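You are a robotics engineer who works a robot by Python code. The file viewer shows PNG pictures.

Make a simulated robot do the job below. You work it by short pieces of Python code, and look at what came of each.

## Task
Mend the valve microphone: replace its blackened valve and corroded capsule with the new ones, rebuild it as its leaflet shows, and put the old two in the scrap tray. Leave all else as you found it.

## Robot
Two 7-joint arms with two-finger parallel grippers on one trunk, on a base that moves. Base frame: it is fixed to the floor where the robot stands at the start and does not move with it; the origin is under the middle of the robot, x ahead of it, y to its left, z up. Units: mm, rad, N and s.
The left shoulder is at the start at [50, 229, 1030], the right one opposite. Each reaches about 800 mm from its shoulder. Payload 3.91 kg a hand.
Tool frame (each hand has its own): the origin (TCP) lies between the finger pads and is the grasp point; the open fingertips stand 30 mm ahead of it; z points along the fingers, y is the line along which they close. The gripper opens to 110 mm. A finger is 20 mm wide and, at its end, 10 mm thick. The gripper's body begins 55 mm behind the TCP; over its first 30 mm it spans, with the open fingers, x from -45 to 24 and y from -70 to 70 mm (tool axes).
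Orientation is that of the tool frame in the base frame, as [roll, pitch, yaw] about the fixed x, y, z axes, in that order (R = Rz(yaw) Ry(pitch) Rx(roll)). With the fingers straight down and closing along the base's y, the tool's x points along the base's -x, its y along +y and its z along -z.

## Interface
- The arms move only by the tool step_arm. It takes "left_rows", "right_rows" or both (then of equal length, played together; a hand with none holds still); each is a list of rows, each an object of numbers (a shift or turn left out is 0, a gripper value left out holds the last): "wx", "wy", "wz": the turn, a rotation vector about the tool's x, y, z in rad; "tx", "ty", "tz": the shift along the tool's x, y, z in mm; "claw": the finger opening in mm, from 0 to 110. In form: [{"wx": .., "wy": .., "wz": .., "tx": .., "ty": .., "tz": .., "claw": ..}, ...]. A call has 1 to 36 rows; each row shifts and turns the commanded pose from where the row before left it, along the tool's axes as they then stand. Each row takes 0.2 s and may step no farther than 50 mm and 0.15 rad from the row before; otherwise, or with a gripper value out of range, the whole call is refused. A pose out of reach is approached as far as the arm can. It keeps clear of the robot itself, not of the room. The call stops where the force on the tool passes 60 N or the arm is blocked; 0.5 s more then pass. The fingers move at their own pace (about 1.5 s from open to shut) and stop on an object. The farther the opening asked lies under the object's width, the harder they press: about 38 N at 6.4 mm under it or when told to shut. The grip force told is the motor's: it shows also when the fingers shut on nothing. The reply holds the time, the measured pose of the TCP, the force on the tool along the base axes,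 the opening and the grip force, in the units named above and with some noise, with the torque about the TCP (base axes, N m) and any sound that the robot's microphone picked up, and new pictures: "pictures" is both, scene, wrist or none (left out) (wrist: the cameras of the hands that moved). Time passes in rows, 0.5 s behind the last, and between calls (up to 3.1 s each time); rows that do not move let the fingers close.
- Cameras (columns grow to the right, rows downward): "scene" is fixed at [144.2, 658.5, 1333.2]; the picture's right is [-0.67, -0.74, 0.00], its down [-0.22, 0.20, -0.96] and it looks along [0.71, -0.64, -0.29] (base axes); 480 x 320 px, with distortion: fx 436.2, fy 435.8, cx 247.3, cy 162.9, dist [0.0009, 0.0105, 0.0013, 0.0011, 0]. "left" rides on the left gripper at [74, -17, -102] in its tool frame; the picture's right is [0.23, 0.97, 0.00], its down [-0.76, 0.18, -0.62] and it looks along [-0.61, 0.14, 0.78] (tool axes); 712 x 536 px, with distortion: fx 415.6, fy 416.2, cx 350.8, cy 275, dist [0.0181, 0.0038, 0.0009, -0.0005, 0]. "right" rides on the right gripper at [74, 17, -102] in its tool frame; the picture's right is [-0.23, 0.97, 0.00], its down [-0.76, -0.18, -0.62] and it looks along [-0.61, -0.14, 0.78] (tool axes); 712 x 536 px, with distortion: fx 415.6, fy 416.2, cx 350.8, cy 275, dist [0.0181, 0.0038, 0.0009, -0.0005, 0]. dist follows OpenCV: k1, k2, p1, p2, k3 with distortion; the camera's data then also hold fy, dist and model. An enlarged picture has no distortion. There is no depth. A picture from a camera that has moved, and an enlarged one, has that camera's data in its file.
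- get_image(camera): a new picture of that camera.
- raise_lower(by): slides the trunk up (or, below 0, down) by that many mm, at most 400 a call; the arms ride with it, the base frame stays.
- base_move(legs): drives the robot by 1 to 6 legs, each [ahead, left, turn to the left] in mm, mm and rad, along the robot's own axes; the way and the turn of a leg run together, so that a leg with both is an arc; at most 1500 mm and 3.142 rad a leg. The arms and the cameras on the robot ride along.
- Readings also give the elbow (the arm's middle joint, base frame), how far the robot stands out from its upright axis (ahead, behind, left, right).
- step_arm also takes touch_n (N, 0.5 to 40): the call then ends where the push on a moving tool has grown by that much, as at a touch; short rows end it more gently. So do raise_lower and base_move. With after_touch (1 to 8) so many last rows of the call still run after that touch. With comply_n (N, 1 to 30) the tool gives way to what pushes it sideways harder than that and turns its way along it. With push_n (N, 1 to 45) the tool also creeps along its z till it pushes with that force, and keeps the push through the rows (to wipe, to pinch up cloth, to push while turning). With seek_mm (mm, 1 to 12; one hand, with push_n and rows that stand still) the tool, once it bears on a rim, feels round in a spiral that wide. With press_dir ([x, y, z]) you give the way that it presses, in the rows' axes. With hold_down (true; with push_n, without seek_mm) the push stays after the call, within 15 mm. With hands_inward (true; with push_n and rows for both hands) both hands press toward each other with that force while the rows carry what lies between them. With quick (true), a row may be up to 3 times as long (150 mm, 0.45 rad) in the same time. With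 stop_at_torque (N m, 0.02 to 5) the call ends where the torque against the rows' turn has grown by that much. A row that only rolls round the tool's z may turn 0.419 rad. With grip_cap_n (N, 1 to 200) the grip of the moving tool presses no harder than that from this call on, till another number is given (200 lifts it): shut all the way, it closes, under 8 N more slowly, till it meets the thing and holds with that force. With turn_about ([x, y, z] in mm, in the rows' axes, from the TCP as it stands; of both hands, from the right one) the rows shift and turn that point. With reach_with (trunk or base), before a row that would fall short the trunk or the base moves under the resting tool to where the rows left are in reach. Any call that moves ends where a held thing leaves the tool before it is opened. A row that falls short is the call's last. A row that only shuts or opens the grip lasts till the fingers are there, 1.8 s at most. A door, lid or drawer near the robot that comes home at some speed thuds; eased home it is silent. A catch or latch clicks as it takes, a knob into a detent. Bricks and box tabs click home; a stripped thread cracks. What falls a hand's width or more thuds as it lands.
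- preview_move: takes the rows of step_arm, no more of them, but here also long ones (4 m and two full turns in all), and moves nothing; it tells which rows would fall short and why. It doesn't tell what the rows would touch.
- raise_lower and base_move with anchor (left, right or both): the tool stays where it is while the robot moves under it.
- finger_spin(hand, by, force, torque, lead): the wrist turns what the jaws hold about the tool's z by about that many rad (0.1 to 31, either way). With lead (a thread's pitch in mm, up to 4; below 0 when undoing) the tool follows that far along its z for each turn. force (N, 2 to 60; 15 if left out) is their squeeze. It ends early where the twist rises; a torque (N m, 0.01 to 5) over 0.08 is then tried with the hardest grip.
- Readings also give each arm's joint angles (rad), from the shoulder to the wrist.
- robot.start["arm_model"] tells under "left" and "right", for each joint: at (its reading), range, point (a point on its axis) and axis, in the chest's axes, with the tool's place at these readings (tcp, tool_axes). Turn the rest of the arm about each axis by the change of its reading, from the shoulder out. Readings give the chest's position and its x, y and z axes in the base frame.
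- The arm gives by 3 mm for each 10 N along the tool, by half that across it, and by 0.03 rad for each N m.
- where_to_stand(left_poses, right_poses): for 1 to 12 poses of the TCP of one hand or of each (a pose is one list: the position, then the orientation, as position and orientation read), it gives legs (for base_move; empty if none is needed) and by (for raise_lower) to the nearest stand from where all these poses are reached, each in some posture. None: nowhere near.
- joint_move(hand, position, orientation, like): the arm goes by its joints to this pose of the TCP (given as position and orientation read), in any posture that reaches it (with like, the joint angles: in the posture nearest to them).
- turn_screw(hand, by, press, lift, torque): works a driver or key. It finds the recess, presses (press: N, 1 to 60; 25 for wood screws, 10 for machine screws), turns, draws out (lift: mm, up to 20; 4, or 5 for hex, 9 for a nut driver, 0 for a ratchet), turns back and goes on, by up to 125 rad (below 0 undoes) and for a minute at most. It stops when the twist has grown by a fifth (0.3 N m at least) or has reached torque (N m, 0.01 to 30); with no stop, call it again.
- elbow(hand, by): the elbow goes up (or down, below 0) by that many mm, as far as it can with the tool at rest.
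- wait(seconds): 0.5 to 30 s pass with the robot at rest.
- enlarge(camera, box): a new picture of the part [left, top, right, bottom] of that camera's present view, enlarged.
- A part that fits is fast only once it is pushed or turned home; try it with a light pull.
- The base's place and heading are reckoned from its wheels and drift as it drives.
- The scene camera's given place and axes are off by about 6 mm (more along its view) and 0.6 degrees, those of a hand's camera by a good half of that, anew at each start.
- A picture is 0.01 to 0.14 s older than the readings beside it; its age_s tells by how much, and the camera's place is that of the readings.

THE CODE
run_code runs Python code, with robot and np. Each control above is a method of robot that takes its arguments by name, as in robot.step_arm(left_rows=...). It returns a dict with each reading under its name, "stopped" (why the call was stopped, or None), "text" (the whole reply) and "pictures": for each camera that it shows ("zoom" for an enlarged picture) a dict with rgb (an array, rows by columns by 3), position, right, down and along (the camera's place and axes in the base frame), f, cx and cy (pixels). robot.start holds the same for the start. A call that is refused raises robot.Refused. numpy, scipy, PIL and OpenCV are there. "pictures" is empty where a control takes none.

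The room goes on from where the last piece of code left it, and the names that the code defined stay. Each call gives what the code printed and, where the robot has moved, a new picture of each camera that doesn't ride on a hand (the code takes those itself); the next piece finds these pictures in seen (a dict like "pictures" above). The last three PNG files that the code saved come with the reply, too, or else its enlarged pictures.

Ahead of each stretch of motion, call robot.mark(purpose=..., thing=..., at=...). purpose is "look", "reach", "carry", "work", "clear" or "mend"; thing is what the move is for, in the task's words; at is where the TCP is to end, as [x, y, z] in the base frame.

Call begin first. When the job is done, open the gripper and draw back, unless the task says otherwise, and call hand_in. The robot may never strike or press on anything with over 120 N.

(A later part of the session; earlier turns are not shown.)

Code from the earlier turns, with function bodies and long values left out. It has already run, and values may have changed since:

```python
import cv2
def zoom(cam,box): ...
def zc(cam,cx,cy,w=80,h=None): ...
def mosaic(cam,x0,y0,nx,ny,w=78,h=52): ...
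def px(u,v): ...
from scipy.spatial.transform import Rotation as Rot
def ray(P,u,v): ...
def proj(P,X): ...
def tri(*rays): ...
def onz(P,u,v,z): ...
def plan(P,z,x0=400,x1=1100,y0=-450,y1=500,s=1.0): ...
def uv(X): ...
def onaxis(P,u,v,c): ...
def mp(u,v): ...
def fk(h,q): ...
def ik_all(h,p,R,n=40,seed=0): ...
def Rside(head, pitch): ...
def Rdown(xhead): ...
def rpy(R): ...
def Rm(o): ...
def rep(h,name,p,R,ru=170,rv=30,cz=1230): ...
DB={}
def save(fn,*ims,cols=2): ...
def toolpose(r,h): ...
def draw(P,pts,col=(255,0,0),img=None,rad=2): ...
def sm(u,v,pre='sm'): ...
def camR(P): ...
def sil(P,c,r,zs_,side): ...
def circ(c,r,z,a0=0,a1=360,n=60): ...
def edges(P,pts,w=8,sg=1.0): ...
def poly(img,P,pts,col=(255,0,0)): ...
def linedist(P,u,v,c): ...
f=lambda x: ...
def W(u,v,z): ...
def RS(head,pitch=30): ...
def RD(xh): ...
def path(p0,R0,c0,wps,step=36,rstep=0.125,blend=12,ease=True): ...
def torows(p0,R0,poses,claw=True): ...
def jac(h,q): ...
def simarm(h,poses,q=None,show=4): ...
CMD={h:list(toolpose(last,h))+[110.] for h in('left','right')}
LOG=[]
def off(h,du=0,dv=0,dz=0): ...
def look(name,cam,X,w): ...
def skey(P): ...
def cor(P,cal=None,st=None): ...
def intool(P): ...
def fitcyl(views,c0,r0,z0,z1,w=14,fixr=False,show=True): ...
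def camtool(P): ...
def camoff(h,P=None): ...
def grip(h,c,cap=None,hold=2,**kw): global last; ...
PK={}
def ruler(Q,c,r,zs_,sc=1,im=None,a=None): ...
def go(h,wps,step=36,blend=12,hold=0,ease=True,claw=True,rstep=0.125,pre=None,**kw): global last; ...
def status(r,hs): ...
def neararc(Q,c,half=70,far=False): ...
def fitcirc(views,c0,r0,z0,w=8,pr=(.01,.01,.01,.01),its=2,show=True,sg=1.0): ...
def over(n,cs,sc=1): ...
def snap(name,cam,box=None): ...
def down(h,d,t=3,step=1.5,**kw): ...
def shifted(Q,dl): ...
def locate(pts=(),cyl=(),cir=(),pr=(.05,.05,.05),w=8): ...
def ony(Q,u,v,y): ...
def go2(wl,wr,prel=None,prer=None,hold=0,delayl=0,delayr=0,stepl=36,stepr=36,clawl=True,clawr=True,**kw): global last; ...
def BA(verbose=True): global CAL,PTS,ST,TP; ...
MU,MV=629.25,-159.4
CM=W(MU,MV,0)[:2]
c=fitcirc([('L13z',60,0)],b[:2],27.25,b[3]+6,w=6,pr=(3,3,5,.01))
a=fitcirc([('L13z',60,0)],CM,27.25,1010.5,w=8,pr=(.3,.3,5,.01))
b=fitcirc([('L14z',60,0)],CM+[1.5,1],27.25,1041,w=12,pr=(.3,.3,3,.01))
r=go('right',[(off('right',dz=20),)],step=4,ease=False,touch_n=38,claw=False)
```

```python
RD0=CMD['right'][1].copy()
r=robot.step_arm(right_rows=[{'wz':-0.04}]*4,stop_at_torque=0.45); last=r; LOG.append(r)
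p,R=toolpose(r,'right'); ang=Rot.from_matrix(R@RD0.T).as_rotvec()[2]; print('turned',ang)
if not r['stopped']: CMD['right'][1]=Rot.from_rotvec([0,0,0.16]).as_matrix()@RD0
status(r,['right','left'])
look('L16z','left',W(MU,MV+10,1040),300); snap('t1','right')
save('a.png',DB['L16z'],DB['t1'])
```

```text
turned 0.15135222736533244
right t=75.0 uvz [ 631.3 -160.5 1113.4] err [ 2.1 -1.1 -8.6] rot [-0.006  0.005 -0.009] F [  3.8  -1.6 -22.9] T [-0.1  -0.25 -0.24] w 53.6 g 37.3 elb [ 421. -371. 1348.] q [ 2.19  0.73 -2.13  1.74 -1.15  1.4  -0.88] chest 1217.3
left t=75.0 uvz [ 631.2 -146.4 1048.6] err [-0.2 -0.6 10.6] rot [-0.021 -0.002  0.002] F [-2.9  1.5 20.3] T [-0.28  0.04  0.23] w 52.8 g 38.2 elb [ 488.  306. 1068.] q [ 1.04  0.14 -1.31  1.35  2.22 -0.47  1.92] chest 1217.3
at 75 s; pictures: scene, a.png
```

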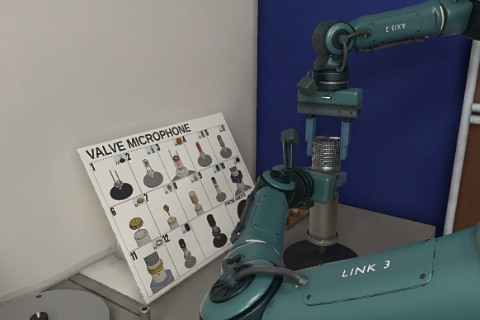

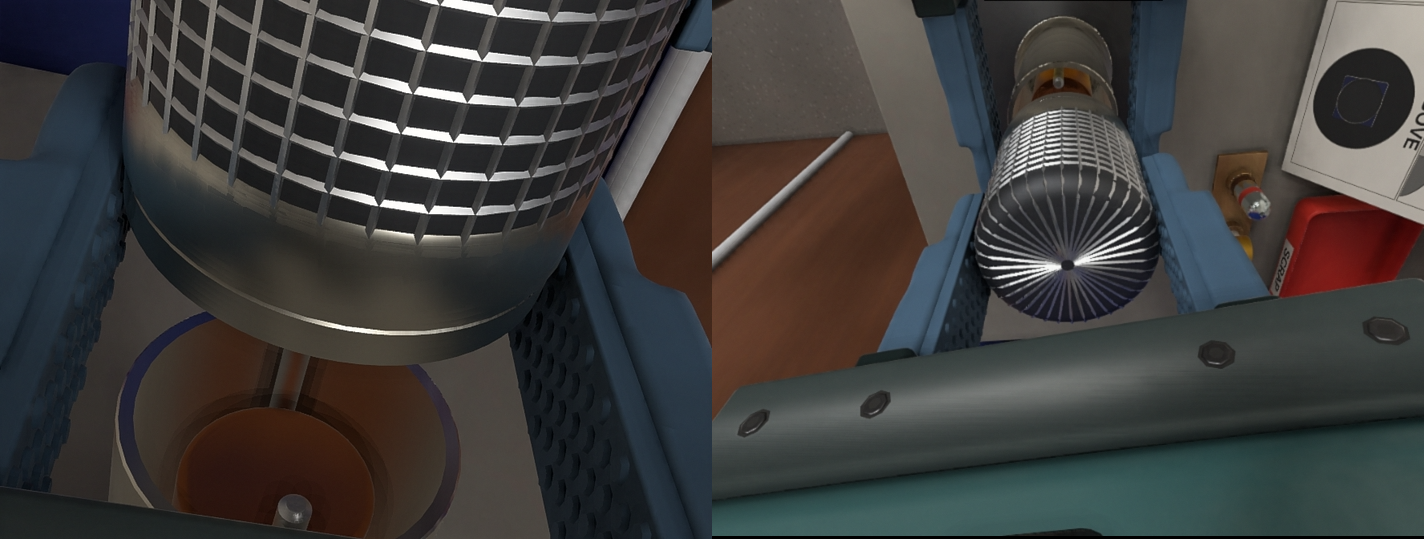

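```python
r=go('right',[(off('right',dz=-13),RD(90+np.degrees(0.16+0.64)))],ease=False,rstep=0.11,claw=False,stop_at_torque=0.45,hold=1); status(r,['left'])
look('L17z','left',W(MU,MV+10,1040),300); snap('t1','right')
save('a.png',DB['L17z'],DB['t1'],DB['L15z'],DB['L16z'])
```

```text
right t=76.6 uvz [ 629.3 -161.4 1106.5] err [ 0.1 -2.  -2.5] rot [-0.002 -0.001  0.001] F [ 1.4 -2.3 -8.9] T [-0.02 -0.06  0.03] w 53.6 g 37.5 elb [ 421. -376. 1334.] q [ 2.13  0.76 -2.07  1.75 -1.2   1.42 -1.5 ] chest 1215.3
left t=76.6 uvz [ 631.  -147.7 1040.1] err [-0.3 -1.9  2.1] rot [-0.009 -0.004 -0.002] F [-2.5  2.8  6.7] T [-0.23 -0.02 -0.01] w 52.8 g 37.5 elb [ 487.  305. 1067.] q [ 1.04  0.14 -1.31  1.34  2.22 -0.48  1.92] chest 1215.3
at 77 s; pictures: scene, a.png
```

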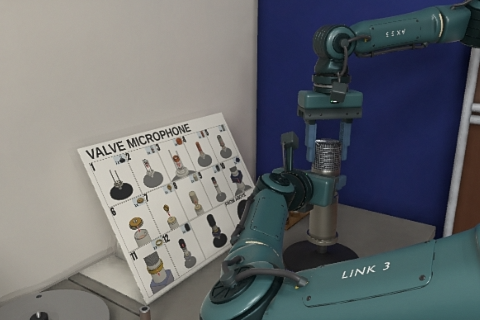

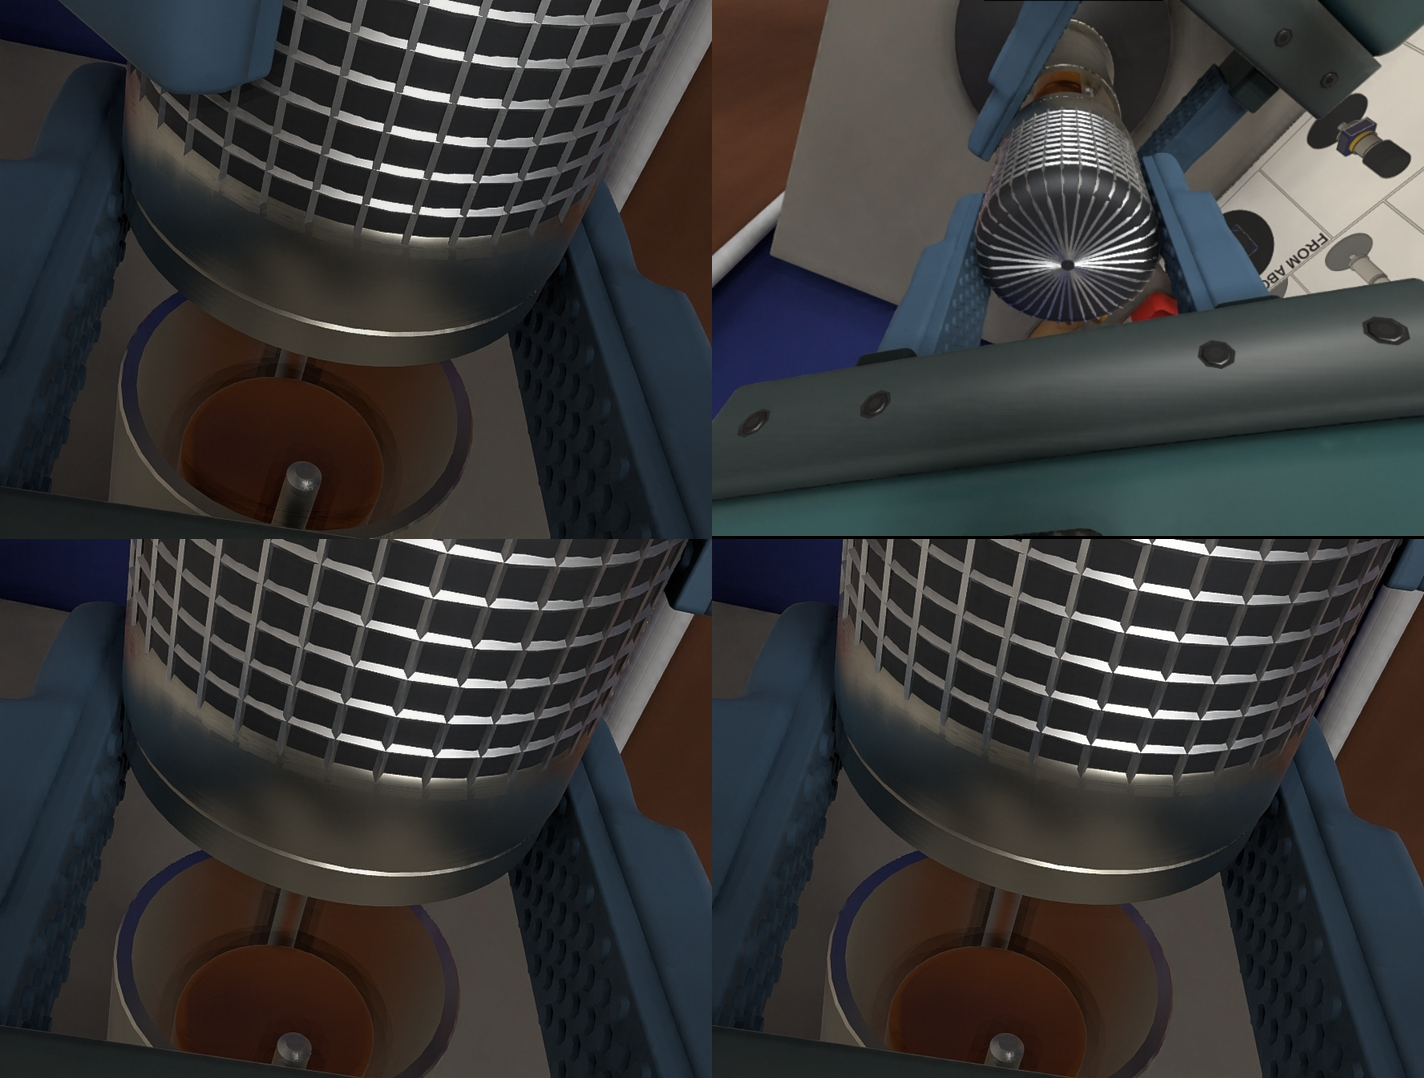

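```python
def roll(h,ang,dz=0,step=0.35,pre=None,post=None,hold=0,**kw):
    """turn anticlockwise (seen from above) by ang about the tool's z; the tool points down"""
    global last
    n=int(np.ceil(abs(ang)/step)); rows=[{'wz':-ang/n,**({'tz':-dz/n} if dz else {})} for i in range(n)]
    if pre is not None: rows=[{'claw':pre}]+rows; CMD[h][2]=pre
    if post is not None: rows=rows+[{'claw':post}]; CMD[h][2]=post
    rows+=[{}]*hold
    r=robot.step_arm(**{h+'_rows':rows},**kw); last=r; LOG.append(r)
    Rn=Rot.from_rotvec([0,0,ang]).as_matrix()@CMD[h][1]
    if r['stopped']:
        p,R=toolpose(r,h); a=np.arctan2(R[1,0],R[0,0]); CMD[h][1]=Rdown(a)
    else: CMD[h][1]=Rn; CMD[h][0]=CMD[h][0]+[0,0,dz]
    status(r,[h]); return r
r=roll('right',1.38,stop_at_torque=0.45,hold=2); status(r,['left']); UNS=0.8+1.38
look('L18z','left',W(MU,MV+10,1040),300); look('L18y','left',W(MU+2,MV+27,1048),120)
save('a.png',DB['L18z'],DB['L18y'])
```

```text
right t=77.9 uvz [ 629.8 -161.2 1106.6] err [ 0.5 -1.8 -2.4] rot [ 0.004 -0.002  0.009] F [ 0.6  0.  -8.9] T [ 0.02 -0.12 -0.02] w 53.6 g 37.4 elb [ 432. -385. 1312.] q [ 2.02  0.79 -1.92  1.75 -1.27  1.49 -2.86] chest 1217.7
left t=77.9 uvz [ 631.3 -148.1 1040. ] err [-0.1 -2.3  2. ] rot [-0.006 -0.002 -0.002] F [-1.3  0.7  8.3] T [-0.13  0.04  0.  ] w 52.8 g 38.1 elb [ 486.  307. 1065.] q [ 1.04  0.13 -1.31  1.34  2.22 -0.48  1.91] chest 1217.7
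at 78 s; pictures: scene, a.png
```

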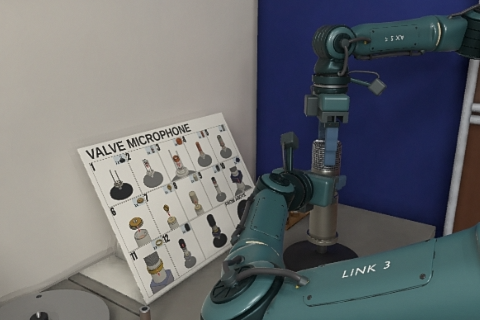

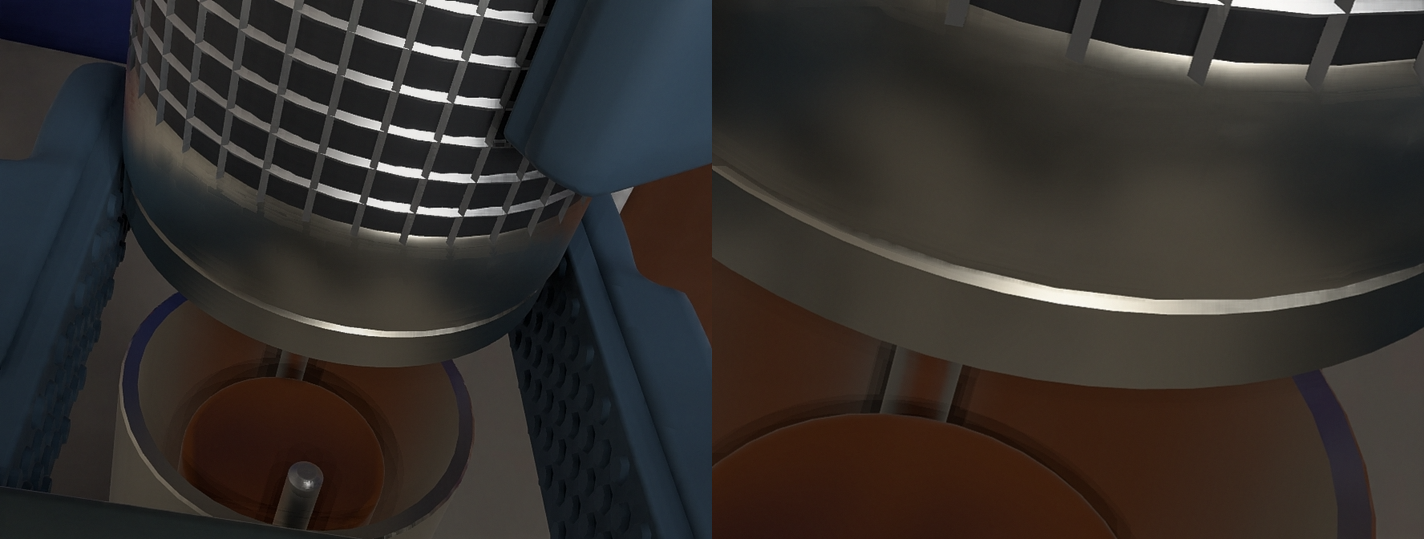

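```python
def rows_call(h,rows,**kw):
    """run raw rows and book them"""
    global last
    r=robot.step_arm(**{h+'_rows':rows},**kw); last=r; LOG.append(r)
    p,R,c=CMD[h]
    for w in rows:
        p=p+R@np.array([w.get('tx',0),w.get('ty',0),w.get('tz',0)]); R=R@Rot.from_rotvec([w.get('wx',0),w.get('wy',0),w.get('wz',0)]).as_matrix(); c=w.get('claw',c)
    if r['stopped']: print('STOPPED; CMD not updated')
    else: CMD[h]=[p,R,c]
    status(r,[h]); return r
r=rows_call('right',[{'tz':7.5},{'claw':66}]+[{'wz':0.4}]*14+[{},{'claw':38},{'tz':-6,'wz':-0.1}]+[{'wz':-0.3689,'tz':-0.1}]*9+[{}]*2); status(r,['left']); UNS+=3.42
look('L19z','left',W(MU,MV+10,1040),300); look('L19y','left',W(MU+2,MV+27,1048),120)
save('a.png',DB['L19z'],DB['L19y'])
```

```text
right t=84.9 uvz [ 631.  -160.8 1106.2] err [ 1.8 -1.4 -2.2] rot [-0.002  0.005  0.006] F [ 1.  -0.8 -6.1] T [-0.    0.06 -0.02] w 53.2 g 38.1 elb [ 429. -383. 1303.] q [ 1.98  0.79 -1.87  1.75 -1.29  1.52 -0.67] chest 1217.8
left t=84.9 uvz [ 631.6 -146.2 1040.3] err [ 0.3 -0.4  2.3] rot [-0.008 -0.006 -0.003] F [-1.   1.5  4. ] T [-0.14 -0.07  0.02] w 52.8 g 37.9 elb [ 484.  305. 1063.] q [ 1.04  0.14 -1.31  1.34  2.22 -0.48  1.91] chest 1217.8
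at 85 s; pictures: scene, a.png
```

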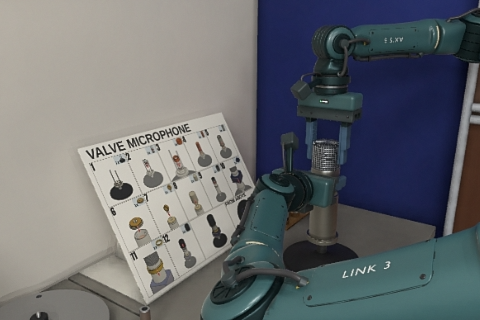

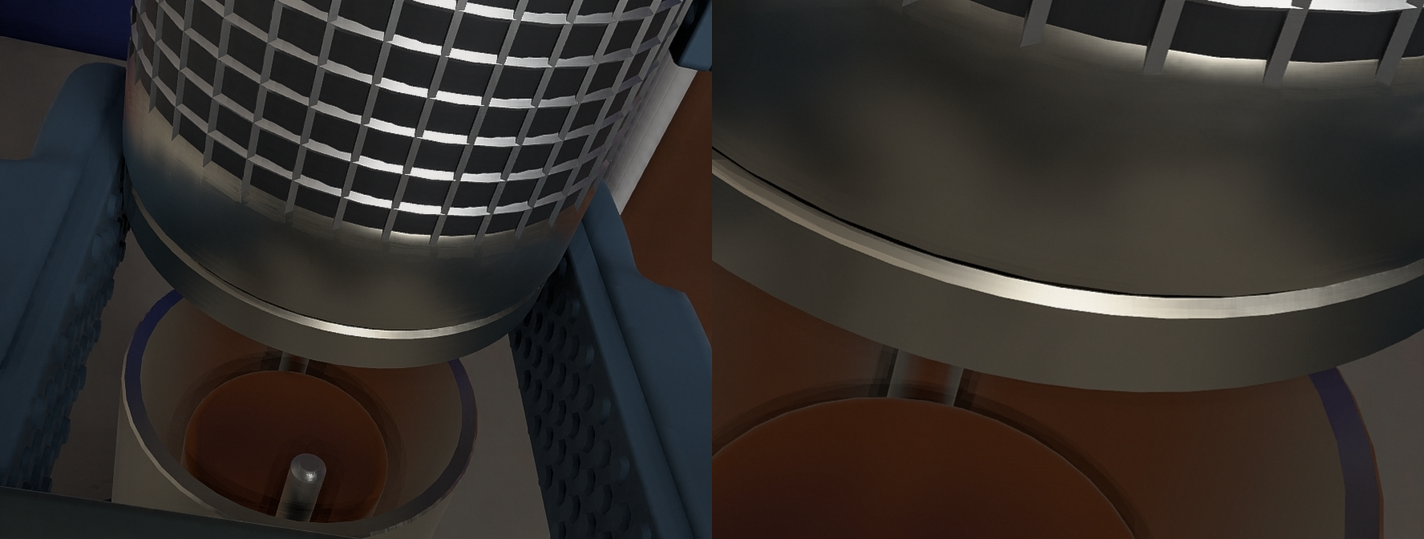

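```python
def free(r): return r['left_wrist_force'][2]<1.0 and r['right_wrist_force'][2]>-3.2
r=rows_call('right',[{'wz':-2.18/6,'tz':-0.15}]*6+[{}]*2); status(r,['left']); UNS+=2.18; print(UNS,free(r))
if not free(r):
    r=rows_call('right',[{'tz':6.5},{'claw':66}]+[{'wz':0.4}]*14+[{},{'claw':38},{'tz':-6.5,'wz':-0.1}]+[{'wz':-0.3689,'tz':-0.06}]*9+[{}]*2); status(r,['left']); UNS+=3.42; print(UNS,free(r))
look('L20z','left',W(MU,MV+10,1040),300); look('L20y','left',W(MU+2,MV+27,1048),120)
save('a.png',DB['L20z'],DB['L20y'])
```

```text
right t=86.6 uvz [ 631.4 -160.7 1106.6] err [ 2.1 -1.3 -2.7] rot [-0.005 -0.     0.003] F [ 2.  -0.8 -6.4] T [-0.09 -0.05  0.  ] w 53.2 g 37.7 elb [ 436. -388. 1281.] q [ 1.88  0.81 -1.73  1.75 -1.35  1.6  -2.83] chest 1218.1
left t=86.6 uvz [ 631.5 -146.3 1040.3] err [ 0.2 -0.5  2.3] rot [-0.004 -0.004 -0.003] F [-1.5  1.1  4.8] T [-0.06 -0.09 -0.01] w 52.8 g 37.7 elb [ 486.  304. 1065.] q [ 1.04  0.13 -1.31  1.34  2.22 -0.48  1.91] chest 1218.1
7.779999999999999 False
right t=93.7 uvz [ 632.3 -159.  1106.9] err [ 3.1  0.4 -2.9] rot [0.001 0.004 0.006] F [ 0.3 -0.3 -7.2] T [0.01 0.06 0.  ] w 52.8 g 38.3 elb [ 431. -383. 1302.] q [ 1.97  0.8  -1.85  1.75 -1.3   1.54 -0.67] chest 1216.6
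left t=93.7 uvz [ 631.1 -146.5 1040.6] err [-0.2 -0.7  2.6] rot [-0.008 -0.005 -0.004] F [-1.1  0.3  6.2] T [-0.12 -0.11 -0.02] w 52.8 g 38.1 elb [ 487.  304. 1065.] q [ 1.04  0.13 -1.31  1.34  2.22 -0.48  1.91] chest 1216.6
11.2 False
at 94 s; pictures: scene, a.png
```

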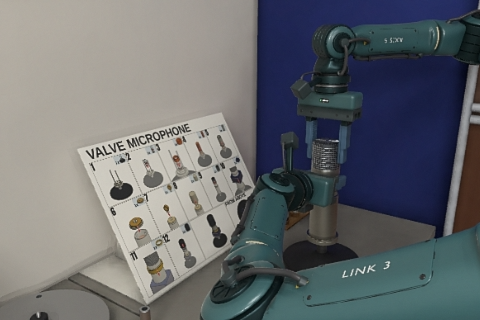

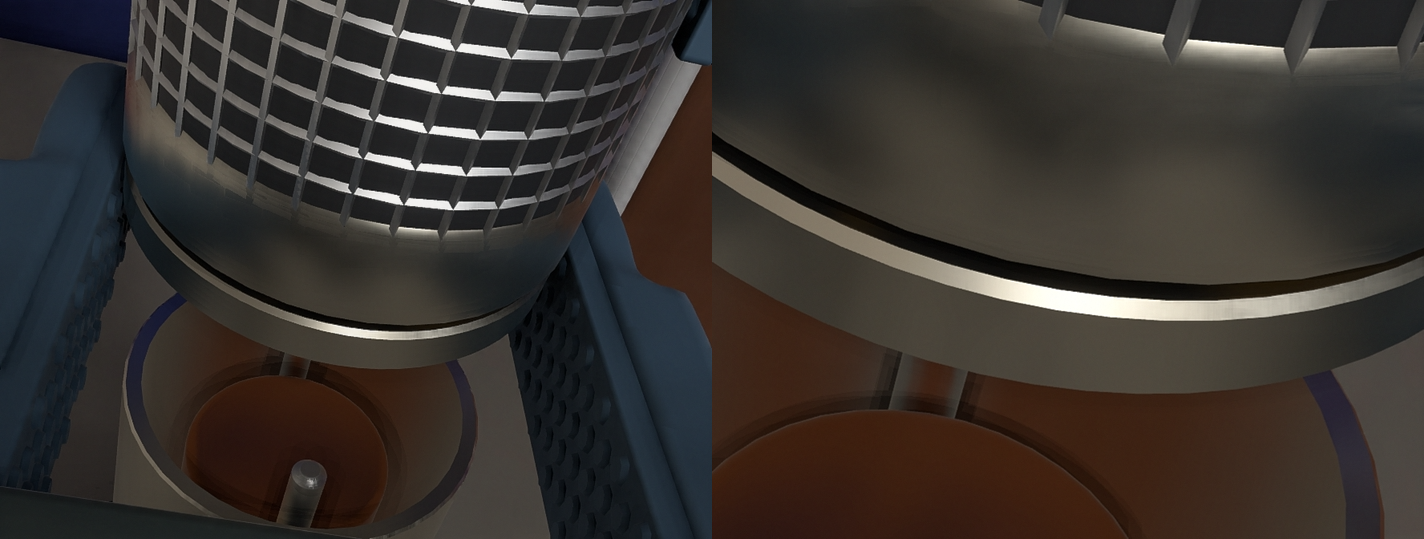

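```python
r=rows_call('right',[{'wz':-2.18/6,'tz':-0.06}]*6+[{}]*2); status(r,['left']); UNS+=2.18; print(UNS,free(r))
if not free(r):
    r=rows_call('right',[{'tz':6.5},{'claw':66}]+[{'wz':0.4}]*14+[{},{'claw':38},{'tz':-6.5,'wz':-0.1}]+[{'wz':-0.3689,'tz':-0.06}]*9+[{}]*2); status(r,['left']); UNS+=3.42; print(UNS,free(r))
look('L20z','left',W(MU,MV+10,1040),300); look('L20y','left',W(MU+2,MV+27,1048),120)
save('a.png',DB['L20z'],DB['L20y'])
```

```text
right t=95.4 uvz [ 630.3 -159.2 1106.7] err [ 1.1  0.2 -3.5] rot [-0.004 -0.     0.   ] F [ 2.4 -1.6 -8.5] T [-0.12  0.09  0.04] w 52.8 g 38.4 elb [ 433. -391. 1284.] q [ 1.88  0.81 -1.72  1.75 -1.35  1.61 -2.83] chest 1216.9
left t=95.4 uvz [ 631.7 -146.5 1040. ] err [ 0.3 -0.7  2. ] rot [-0.006 -0.01  -0.002] F [-1.7  2.4  6. ] T [-0.1  -0.27 -0.01] w 52.8 g 38.1 elb [ 487.  307. 1065.] q [ 1.04  0.14 -1.31  1.34  2.22 -0.48  1.91] chest 1216.9
13.379999999999999 False
right t=102.3 uvz [ 631.4 -158.8 1109.5] err [ 2.2  0.6 -1.2] rot [-0.006  0.002  0.008] F [ 2.  -1.3 -8.1] T [-0.03 -0.   -0.05] w 53.3 g 38.0 elb [ 431. -385. 1303.] q [ 1.96  0.8  -1.84  1.75 -1.3   1.55 -0.67] chest 1217.6
left t=102.3 uvz [ 631.8 -146.3 1039.9] err [ 0.5 -0.5  1.9] rot [-0.007 -0.006 -0.005] F [-2.6  1.6  6.6] T [-0.13 -0.14  0.01] w 52.8 g 37.5 elb [ 485.  304. 1068.] q [ 1.04  0.14 -1.31  1.34  2.22 -0.48  1.91] chest 1217.6
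16.799999999999997 False
at 102 s; pictures: scene, a.png
```

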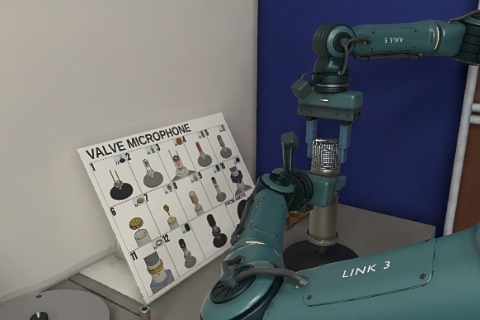

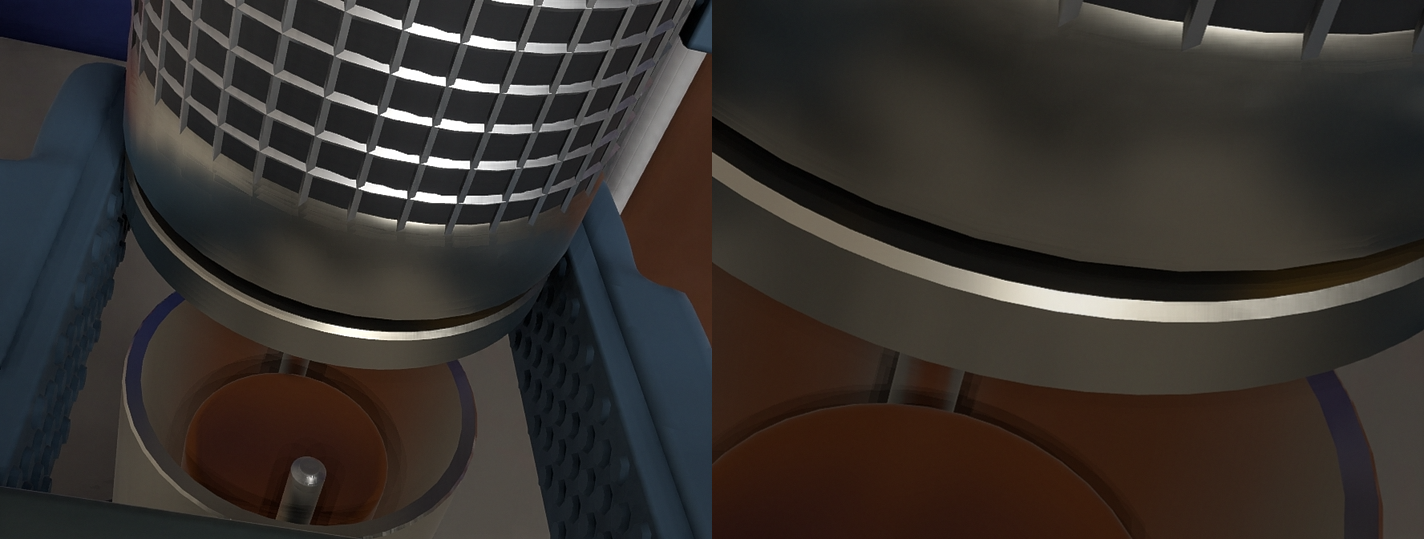

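```python
r=rows_call('right',[{'wz':-2.18/6,'tz':-0.06}]*6+[{}]*2); status(r,['left']); UNS+=2.18; print(UNS,free(r))
if not free(r):
    r=rows_call('right',[{'tz':6.5},{'claw':66}]+[{'wz':0.4}]*14+[{},{'claw':38},{'tz':-6.0,'wz':-0.1}]+[{'wz':-0.3689,'tz':-0.06}]*9+[{}]*2); status(r,['left']); UNS+=3.42; print(UNS,free(r))
look('L20z','left',W(MU,MV+10,1040),300); look('L20y','left',W(MU+2,MV+27,1048),120)
save('a.png',DB['L20z'],DB['L20y'])
```

```text
right t=104.2 uvz [ 630.9 -159.7 1112.5] err [ 1.6 -0.3  1.4] rot [-0.002 -0.001  0.002] F [ 0.7 -0.2 -0.8] T [-0.02  0.01  0.01] w 53.3 g 38.3 elb [ 435. -386. 1279.] q [ 1.88  0.81 -1.7   1.75 -1.35  1.62 -2.83] chest 1215.1
left t=104.2 uvz [ 631.1 -146.2 1036.6] err [-0.2 -0.4 -1.4] rot [ 0.001  0.001 -0.004] F [ 0.3 -0.5 -0.7] T [ 0.01 -0.01  0.  ] w 52.8 g 37.8 elb [ 486.  304. 1066.] q [ 1.04  0.14 -1.32  1.34  2.22 -0.48  1.92] chest 1215.1
18.979999999999997 True
at 104 s; pictures: scene, a.png
```

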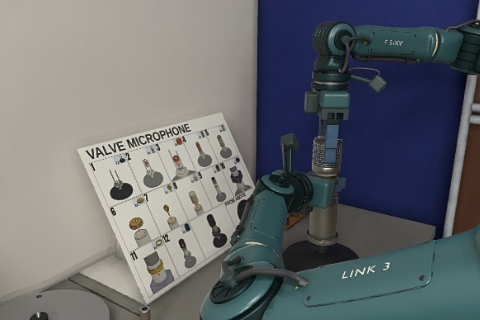

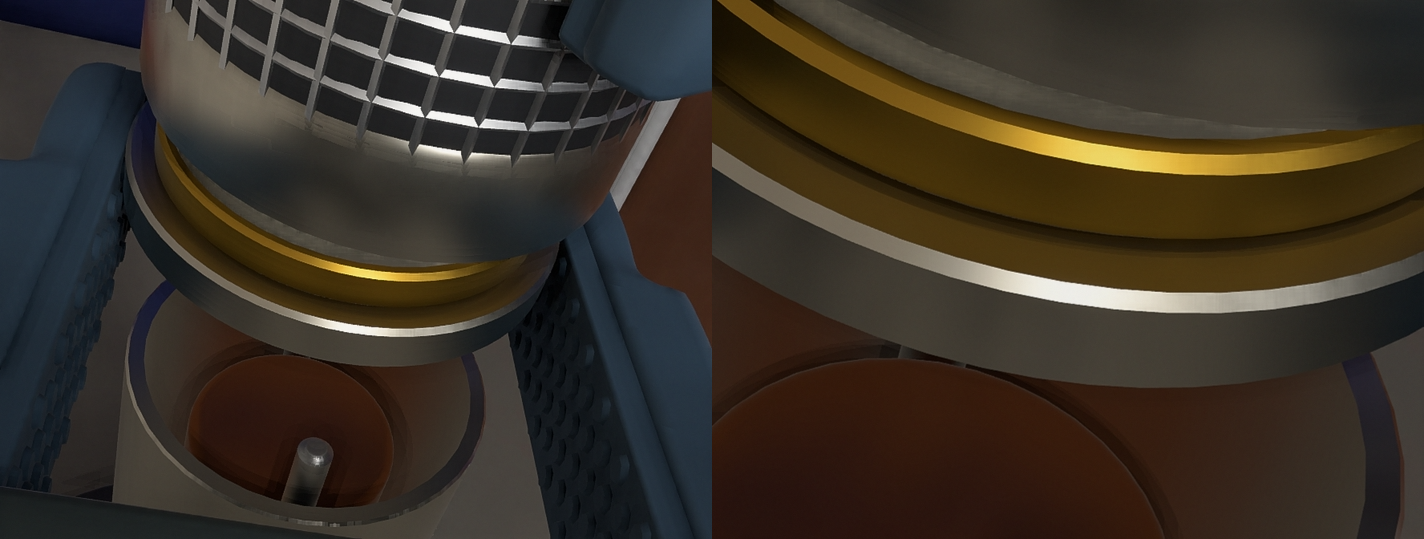

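```python
snap('Sw','scene',[400,60,480,320]); snap('R6','right')
for n,(u,v) in [('R0',(288,105)),('R0',(353,228)),('R0',(228,3)),('L0',(160,22)),('L0',(187,146)),('R1',(197,20)),('R1',(215,92)),('R2',(213,8)),('R5',(164,170)),('hold_grilleR1',(168,164))]:
    print(n,np.round(uv(onz(cor(DB[n]),u,v,0))))
save('a.png',DB['Sw'],zoom('scene',[430,80,480,140]),DB['R6'])
R9=RD(90)
for tgt in [(700,-365,905),(700,-290,900),(757,-205,890),(755,-140,930),(640,-270,885),(783,-276,925),(785,-335,925),(880,-370,930)]:
    p0,R0,c0=CMD['right']; ps=path(p0,R0,c0,[(off('right',dz=60),),(W(tgt[0],tgt[1],1120),R9),(W(*tgt),)],rstep=.14); print(tgt,len(ps)); simarm('right',ps,show=99); print(robot.preview_move(right_rows=torows(p0,R0,ps))['text'])
```

```text
R0 [ 438. -492.    0.]
R0 [ 932. -519.    0.]
R0 [ 141. -491.    0.]
L0 [ 440. -490.    0.]
L0 [ 781. -510.    0.]
R1 [ 445. -489.    0.]
R1 [ 630. -522.    0.]
R2 [ 437. -488.    0.]
R5 [ -27. -486.    0.]
hold_grilleR1 [ -24. -482.    0.]
(700, -365, 905) 25
24 [ 1.51  0.91 -1.89  1.16 -1.45  1.22 -1.34] elbow [ 421. -410. 1197.] err 0.0
every row is in reach
(700, -290, 900) 25
24 [ 1.53  0.83 -1.92  1.29 -1.49  1.2  -1.13] elbow [ 439. -393. 1199.] err 0.0
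every row is in reach
(757, -205, 890) 26
25 [ 1.48  0.51 -1.9   0.98 -1.42  1.21 -1.12] elbow [ 495. -311. 1183.] err 0.0
every row is in reach
(755, -140, 930) 24
23 [ 1.57  0.42 -1.93  1.05 -1.39  1.26 -0.97] elbow [ 507. -286. 1208.] err 0.0
every row is in reach
(640, -270, 885) 26
25 [ 1.53  0.96 -1.96  1.59 -1.61  1.15 -0.92] elbow [ 410. -419. 1199.] err 0.0
every row is in reach
(783, -276, 925) 25
24 [ 1.5   0.52 -1.86  0.74 -1.37  1.31 -1.37] elbow [ 494. -314. 1189.] err 0.0
every row is in reach
(785, -335, 925) 25
24 [ 1.46  0.53 -1.82  0.54 -1.35  1.34 -1.57] elbow [ 492. -316. 1181.] err 0.0
every row is in reach
(880, -370, 930) 24
23 [-1.15 -0.4  -2.57  0.03 -2.86 -2.01  3.  ] elbow [ -47.  -45. 1116.] err 1345.8
right hand would fall short: row 14, 15, 16, 17, 18 (row 14: the arm is stretched; short by 17.0 mm and 0.105 rad; no clear posture reaches the last pose from here; it does with the base 200.0 mm ahead and 0.0 to the left; with reach_with the robot looks for a place from which the rows are in reach)
at 104 s; pictures: scene, a.png
```

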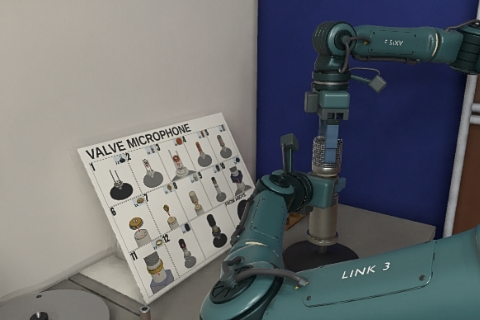

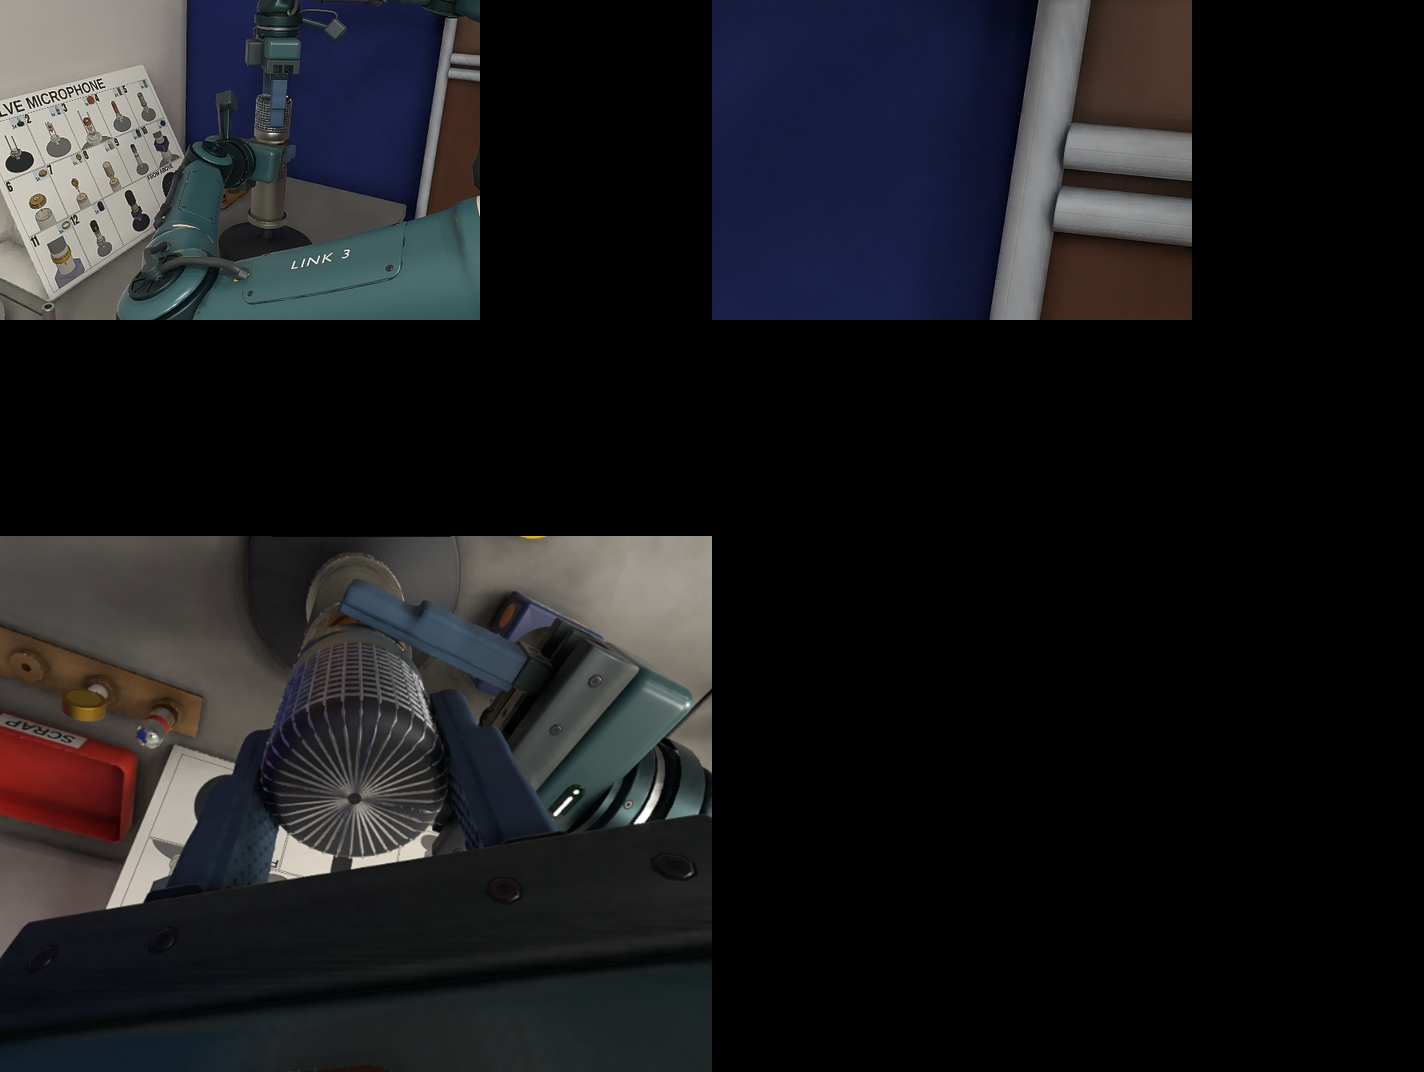

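```python
b=fitcirc([('L20z',60,0)],W(631.5,-159,0),27.25,1057,w=14,pr=(.3,.3,3,.01)); print(CMD['right'][0][2]-b[3])
snap('hold_grilleR3','right'); GR_R=CMD['right'][1].copy()
robot.mark(purpose='carry',thing='mesh head',at=list(W(757,-205,905)))
r=go('right',[(off('right',dz=64),None,None,12)],claw=False)
look('L21','left',W(MU,MV,1080),420); look('S7','scene',W(MU,MV,1090),80)
save('a.png',DB['L21'],ruler(cor(DB['S7']),W(631.5,-159,0),21,range(1060,1130,10),1.48),snap('tmp','right'))
```

```text
circ uv [ 630.1  -163.58] r 27.23 z 1051.73 {'L20z': (-0.01, 0.27)}
59.3660889403327
right t=105.9 uvz [ 629.6 -159.1 1176.1] err [0.4 0.3 1. ] rot [-0.003  0.     0.   ] F [ 1.1  1.2 -0.5] T [-0.04 -0.02  0.01] w 53.3 g 38.0 elb [ 436. -379. 1302.] q [ 1.96  0.78 -1.63  1.67 -1.27  1.76 -2.84] chest 1215.1
at 106 s; pictures: scene, a.png
```

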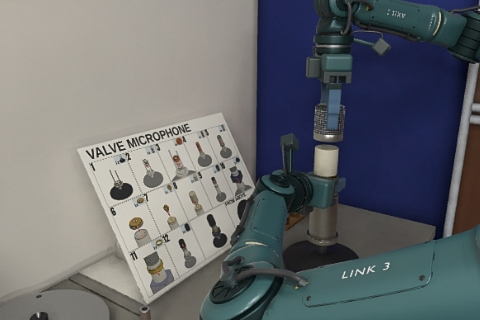

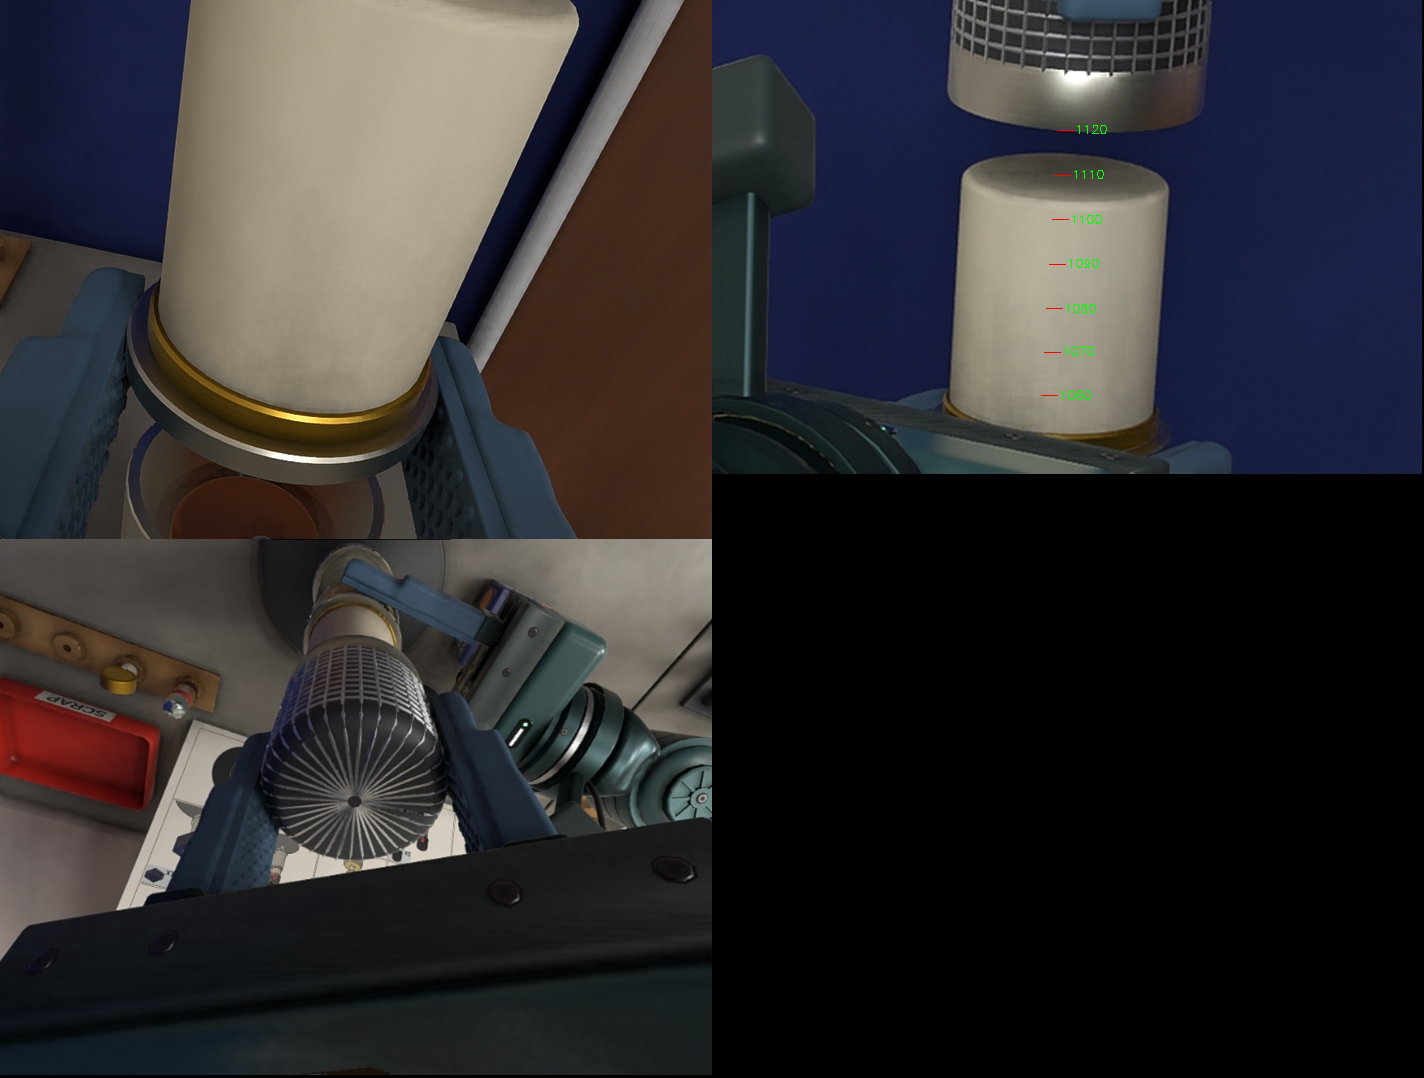

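```python
r=go('right',[(W(690,-200,1178),RD(170)),(W(757,-207,1150),RD(125)),(W(757,-207,1000),RD(90))],claw=False,rstep=0.145)
def forearm_gap(r,X):
    e=np.array(r['right_elbow']); p,R=toolpose(r,'right'); w=p-R[:,2]*190; dd=w-e; t=np.clip((X-e)@dd/(dd@dd),0,1); return np.linalg.norm(e+t*dd-X)
print(forearm_gap(r,W(631,-159,1105)))
save('a.png',snap('tmp','right'))
```

```text
right t=109.8 uvz [ 758.6 -208.6 1001.8] err [ 1.6 -1.6  1.8] rot [-0.001  0.001 -0.001] F [-0.7 -0.6 -1.2] T [0.04 0.04 0.02] w 53.3 g 38.5 elb [ 489. -330. 1240.] q [ 1.68  0.57 -1.88  1.09 -1.37  1.39 -1.08] chest 1217.0
140.38228022693613
at 110 s; pictures: scene, a.png
```

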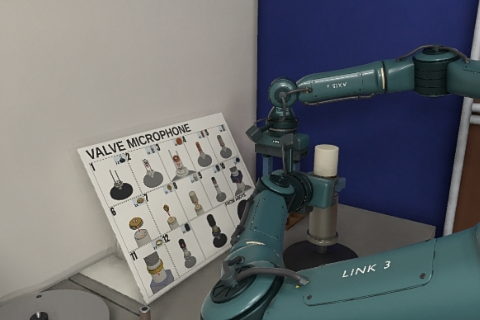

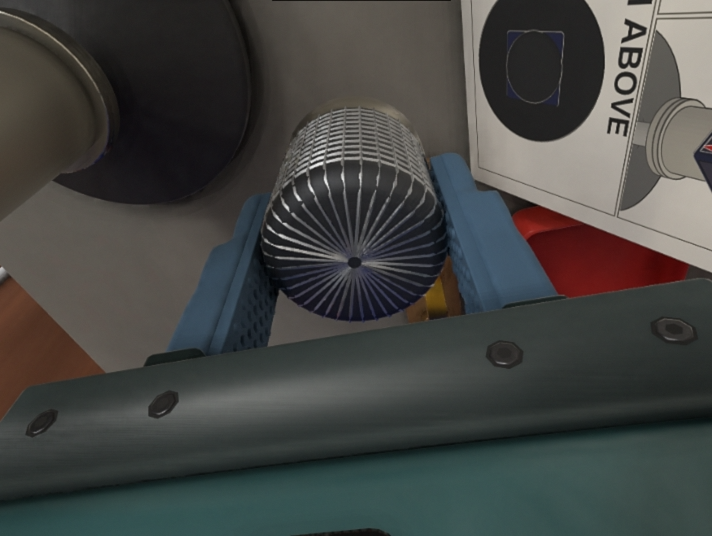

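```python
r=go('right',[(W(757,-207,909),)],claw=False,step=28)
print(forearm_gap(r,W(631,-159,1105)))
r=down('right',10,t=2.5,step=1.25)
snap('put_grille','right'); look('pgz','right',PTS['LRi'],160)
print(proj(cor(DB['pgz']),[PTS['LRi'],PTS['LRo']]))
save('a.png',DB['put_grille'],draw(cor(DB['pgz']),list(PTS.values()),rad=1))
```

```text
right t=111.2 uvz [ 757.8 -206.4  908.8] err [ 0.8  0.6 -0.2] rot [-0.001  0.001  0.001] F [ 0.7  0.6 -0.6] T [-0.01 -0.03  0.01] w 53.3 g 38.3 elb [ 492. -313. 1192.] q [ 1.5   0.52 -1.9   1.   -1.42  1.24 -1.12] chest 1217.0
94.60191544681088
right t=112.8 uvz [ 758.7 -206.1  906.2] err [1.7 0.9 0. ] rot [-0.     0.001  0.001] F [0.2 0.7 1.3] T [ 0.01 -0.    0.03] w 53.3 g 38.0 elb [ 494. -313. 1190.] q [ 1.5   0.52 -1.9   0.99 -1.42  1.24 -1.12] chest 1217.0
  >> ["stopped in row 5 (right hand): the force on the tool changed by as much as was asked; the commanded pose now lies on the row's line, as far along as the tool got"]
[[355.7146 268.5702]
 [302.5907 308.2961]]
at 113 s; pictures: scene, a.png
```

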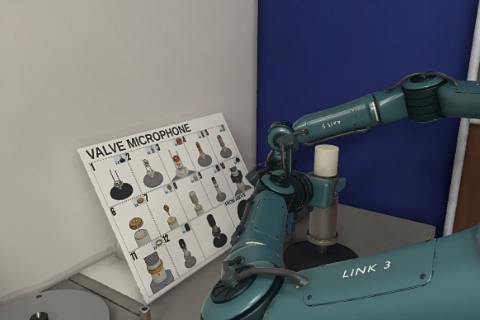

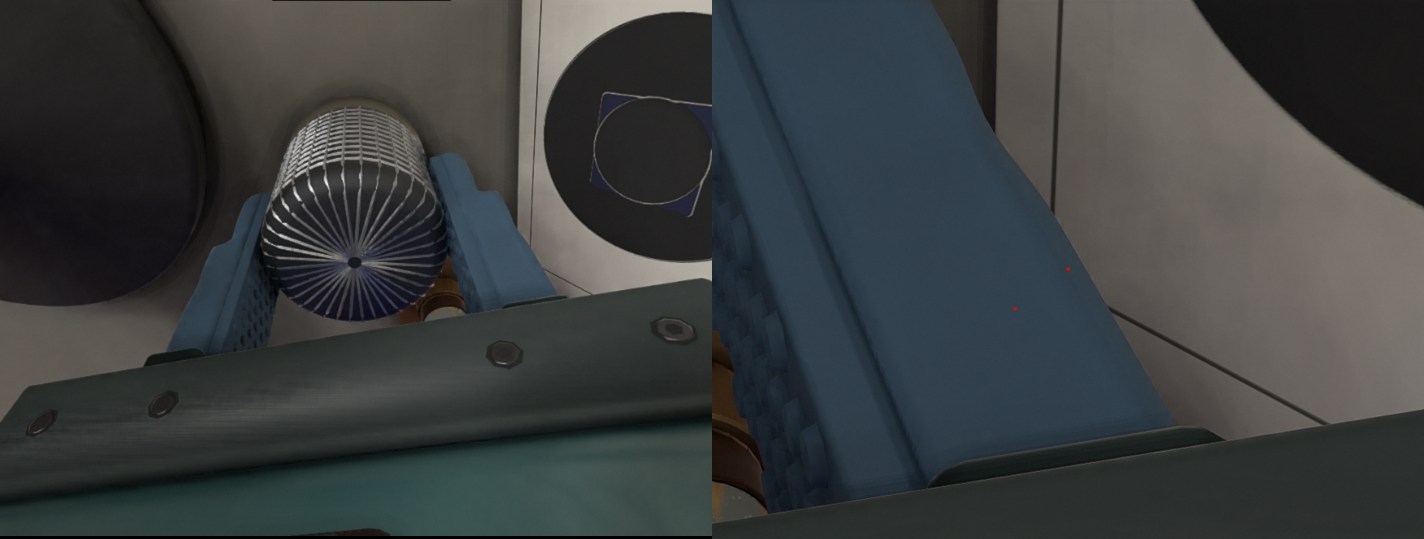

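```python
CMD['right'][0][2]=905.5
PK['grille']=(CMD['right'][0].copy(),CMD['right'][1].copy())
robot.mark(purpose='reach',thing='inner cap',at=list(W(630,-159.4,1105)))
r=go('right',[(W(757,-207,1120),),(W(700,-190,1165),),(W(630,-159.4,1165),),(W(630,-159.4,1142),None,62)],pre=70,hold=1)
snap('R7','right'); look('R7z','right',W(631,-159,1090),260); look('S7','scene',W(MU,MV,1090),80)
a=fitcirc([('R7z',100,1)],W(631,-159,0),22.0,1104,w=16,pr=(.01,.01,.3,1))
b=fitcirc([('R7z',70,0)],W(631,-159,0),22.5,1051.5,w=16,pr=(.01,.01,.3,1))
fitcyl([('R7z',(1,-1))],W(631,-159,0),22.5,1060,1095,w=12)
fitcyl([('L21',(1,-1)),('S7',(1,-1))],W(631,-159,0),22.5,1060,1095,w=12)
save('a.png',DB['R7'],over('R7z',[a,b]))
```

```text
right t=116.2 uvz [ 630.8 -159.3 1143.9] err [0.8 0.1 1.9] rot [-0.     0.001  0.001] F [-0.2 -0.3  0.2] T [-0.05 -0.05 -0.02] w 61.5 g 0.1 elb [ 431. -383. 1307.] q [ 1.98  0.79 -1.76  1.71 -1.28  1.64 -0.67] chest 1220.6
circ uv [ 630.63 -157.42] r 22.00 z 1104.00 {'R7z': (-0.02, 0.15)}
circ uv [ 630.25 -158.14] r 22.47 z 1051.50 {'R7z': (-0.03, 0.3)}
cyl uv [ 641.97 -104.75] r 5.29
   R7z 1 [-0.  -0.   0.4 -0.  -0.  -0.  -0.  -0.  -0. ]
   R7z -1 [-0. -0. -0. -0. -0.  0.  0.  0.  0.  0.]
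cyl uv [ 631.57 -160.03] r 22.75
   L21 1 [0.3 0.2 0.2 0.2 0.3 0.3 0.3 0.3 0.3]
   L21 -1 [-0.2 -0.2 -0.2 -0.1 -0.1 -0.1 -0.1 -0.  -0.   0. ]
   S7 1 [-0.2 -0.2 -0.2 -0.2 -0.2 -0.2 -0.2 -0.2 -0.2 -0.2]
   S7 -1 [0.1 0.1 0.1 0.1 0.1 0.1 0.1 0.  0.  0. ]
at 116 s; pictures: scene, a.png
```

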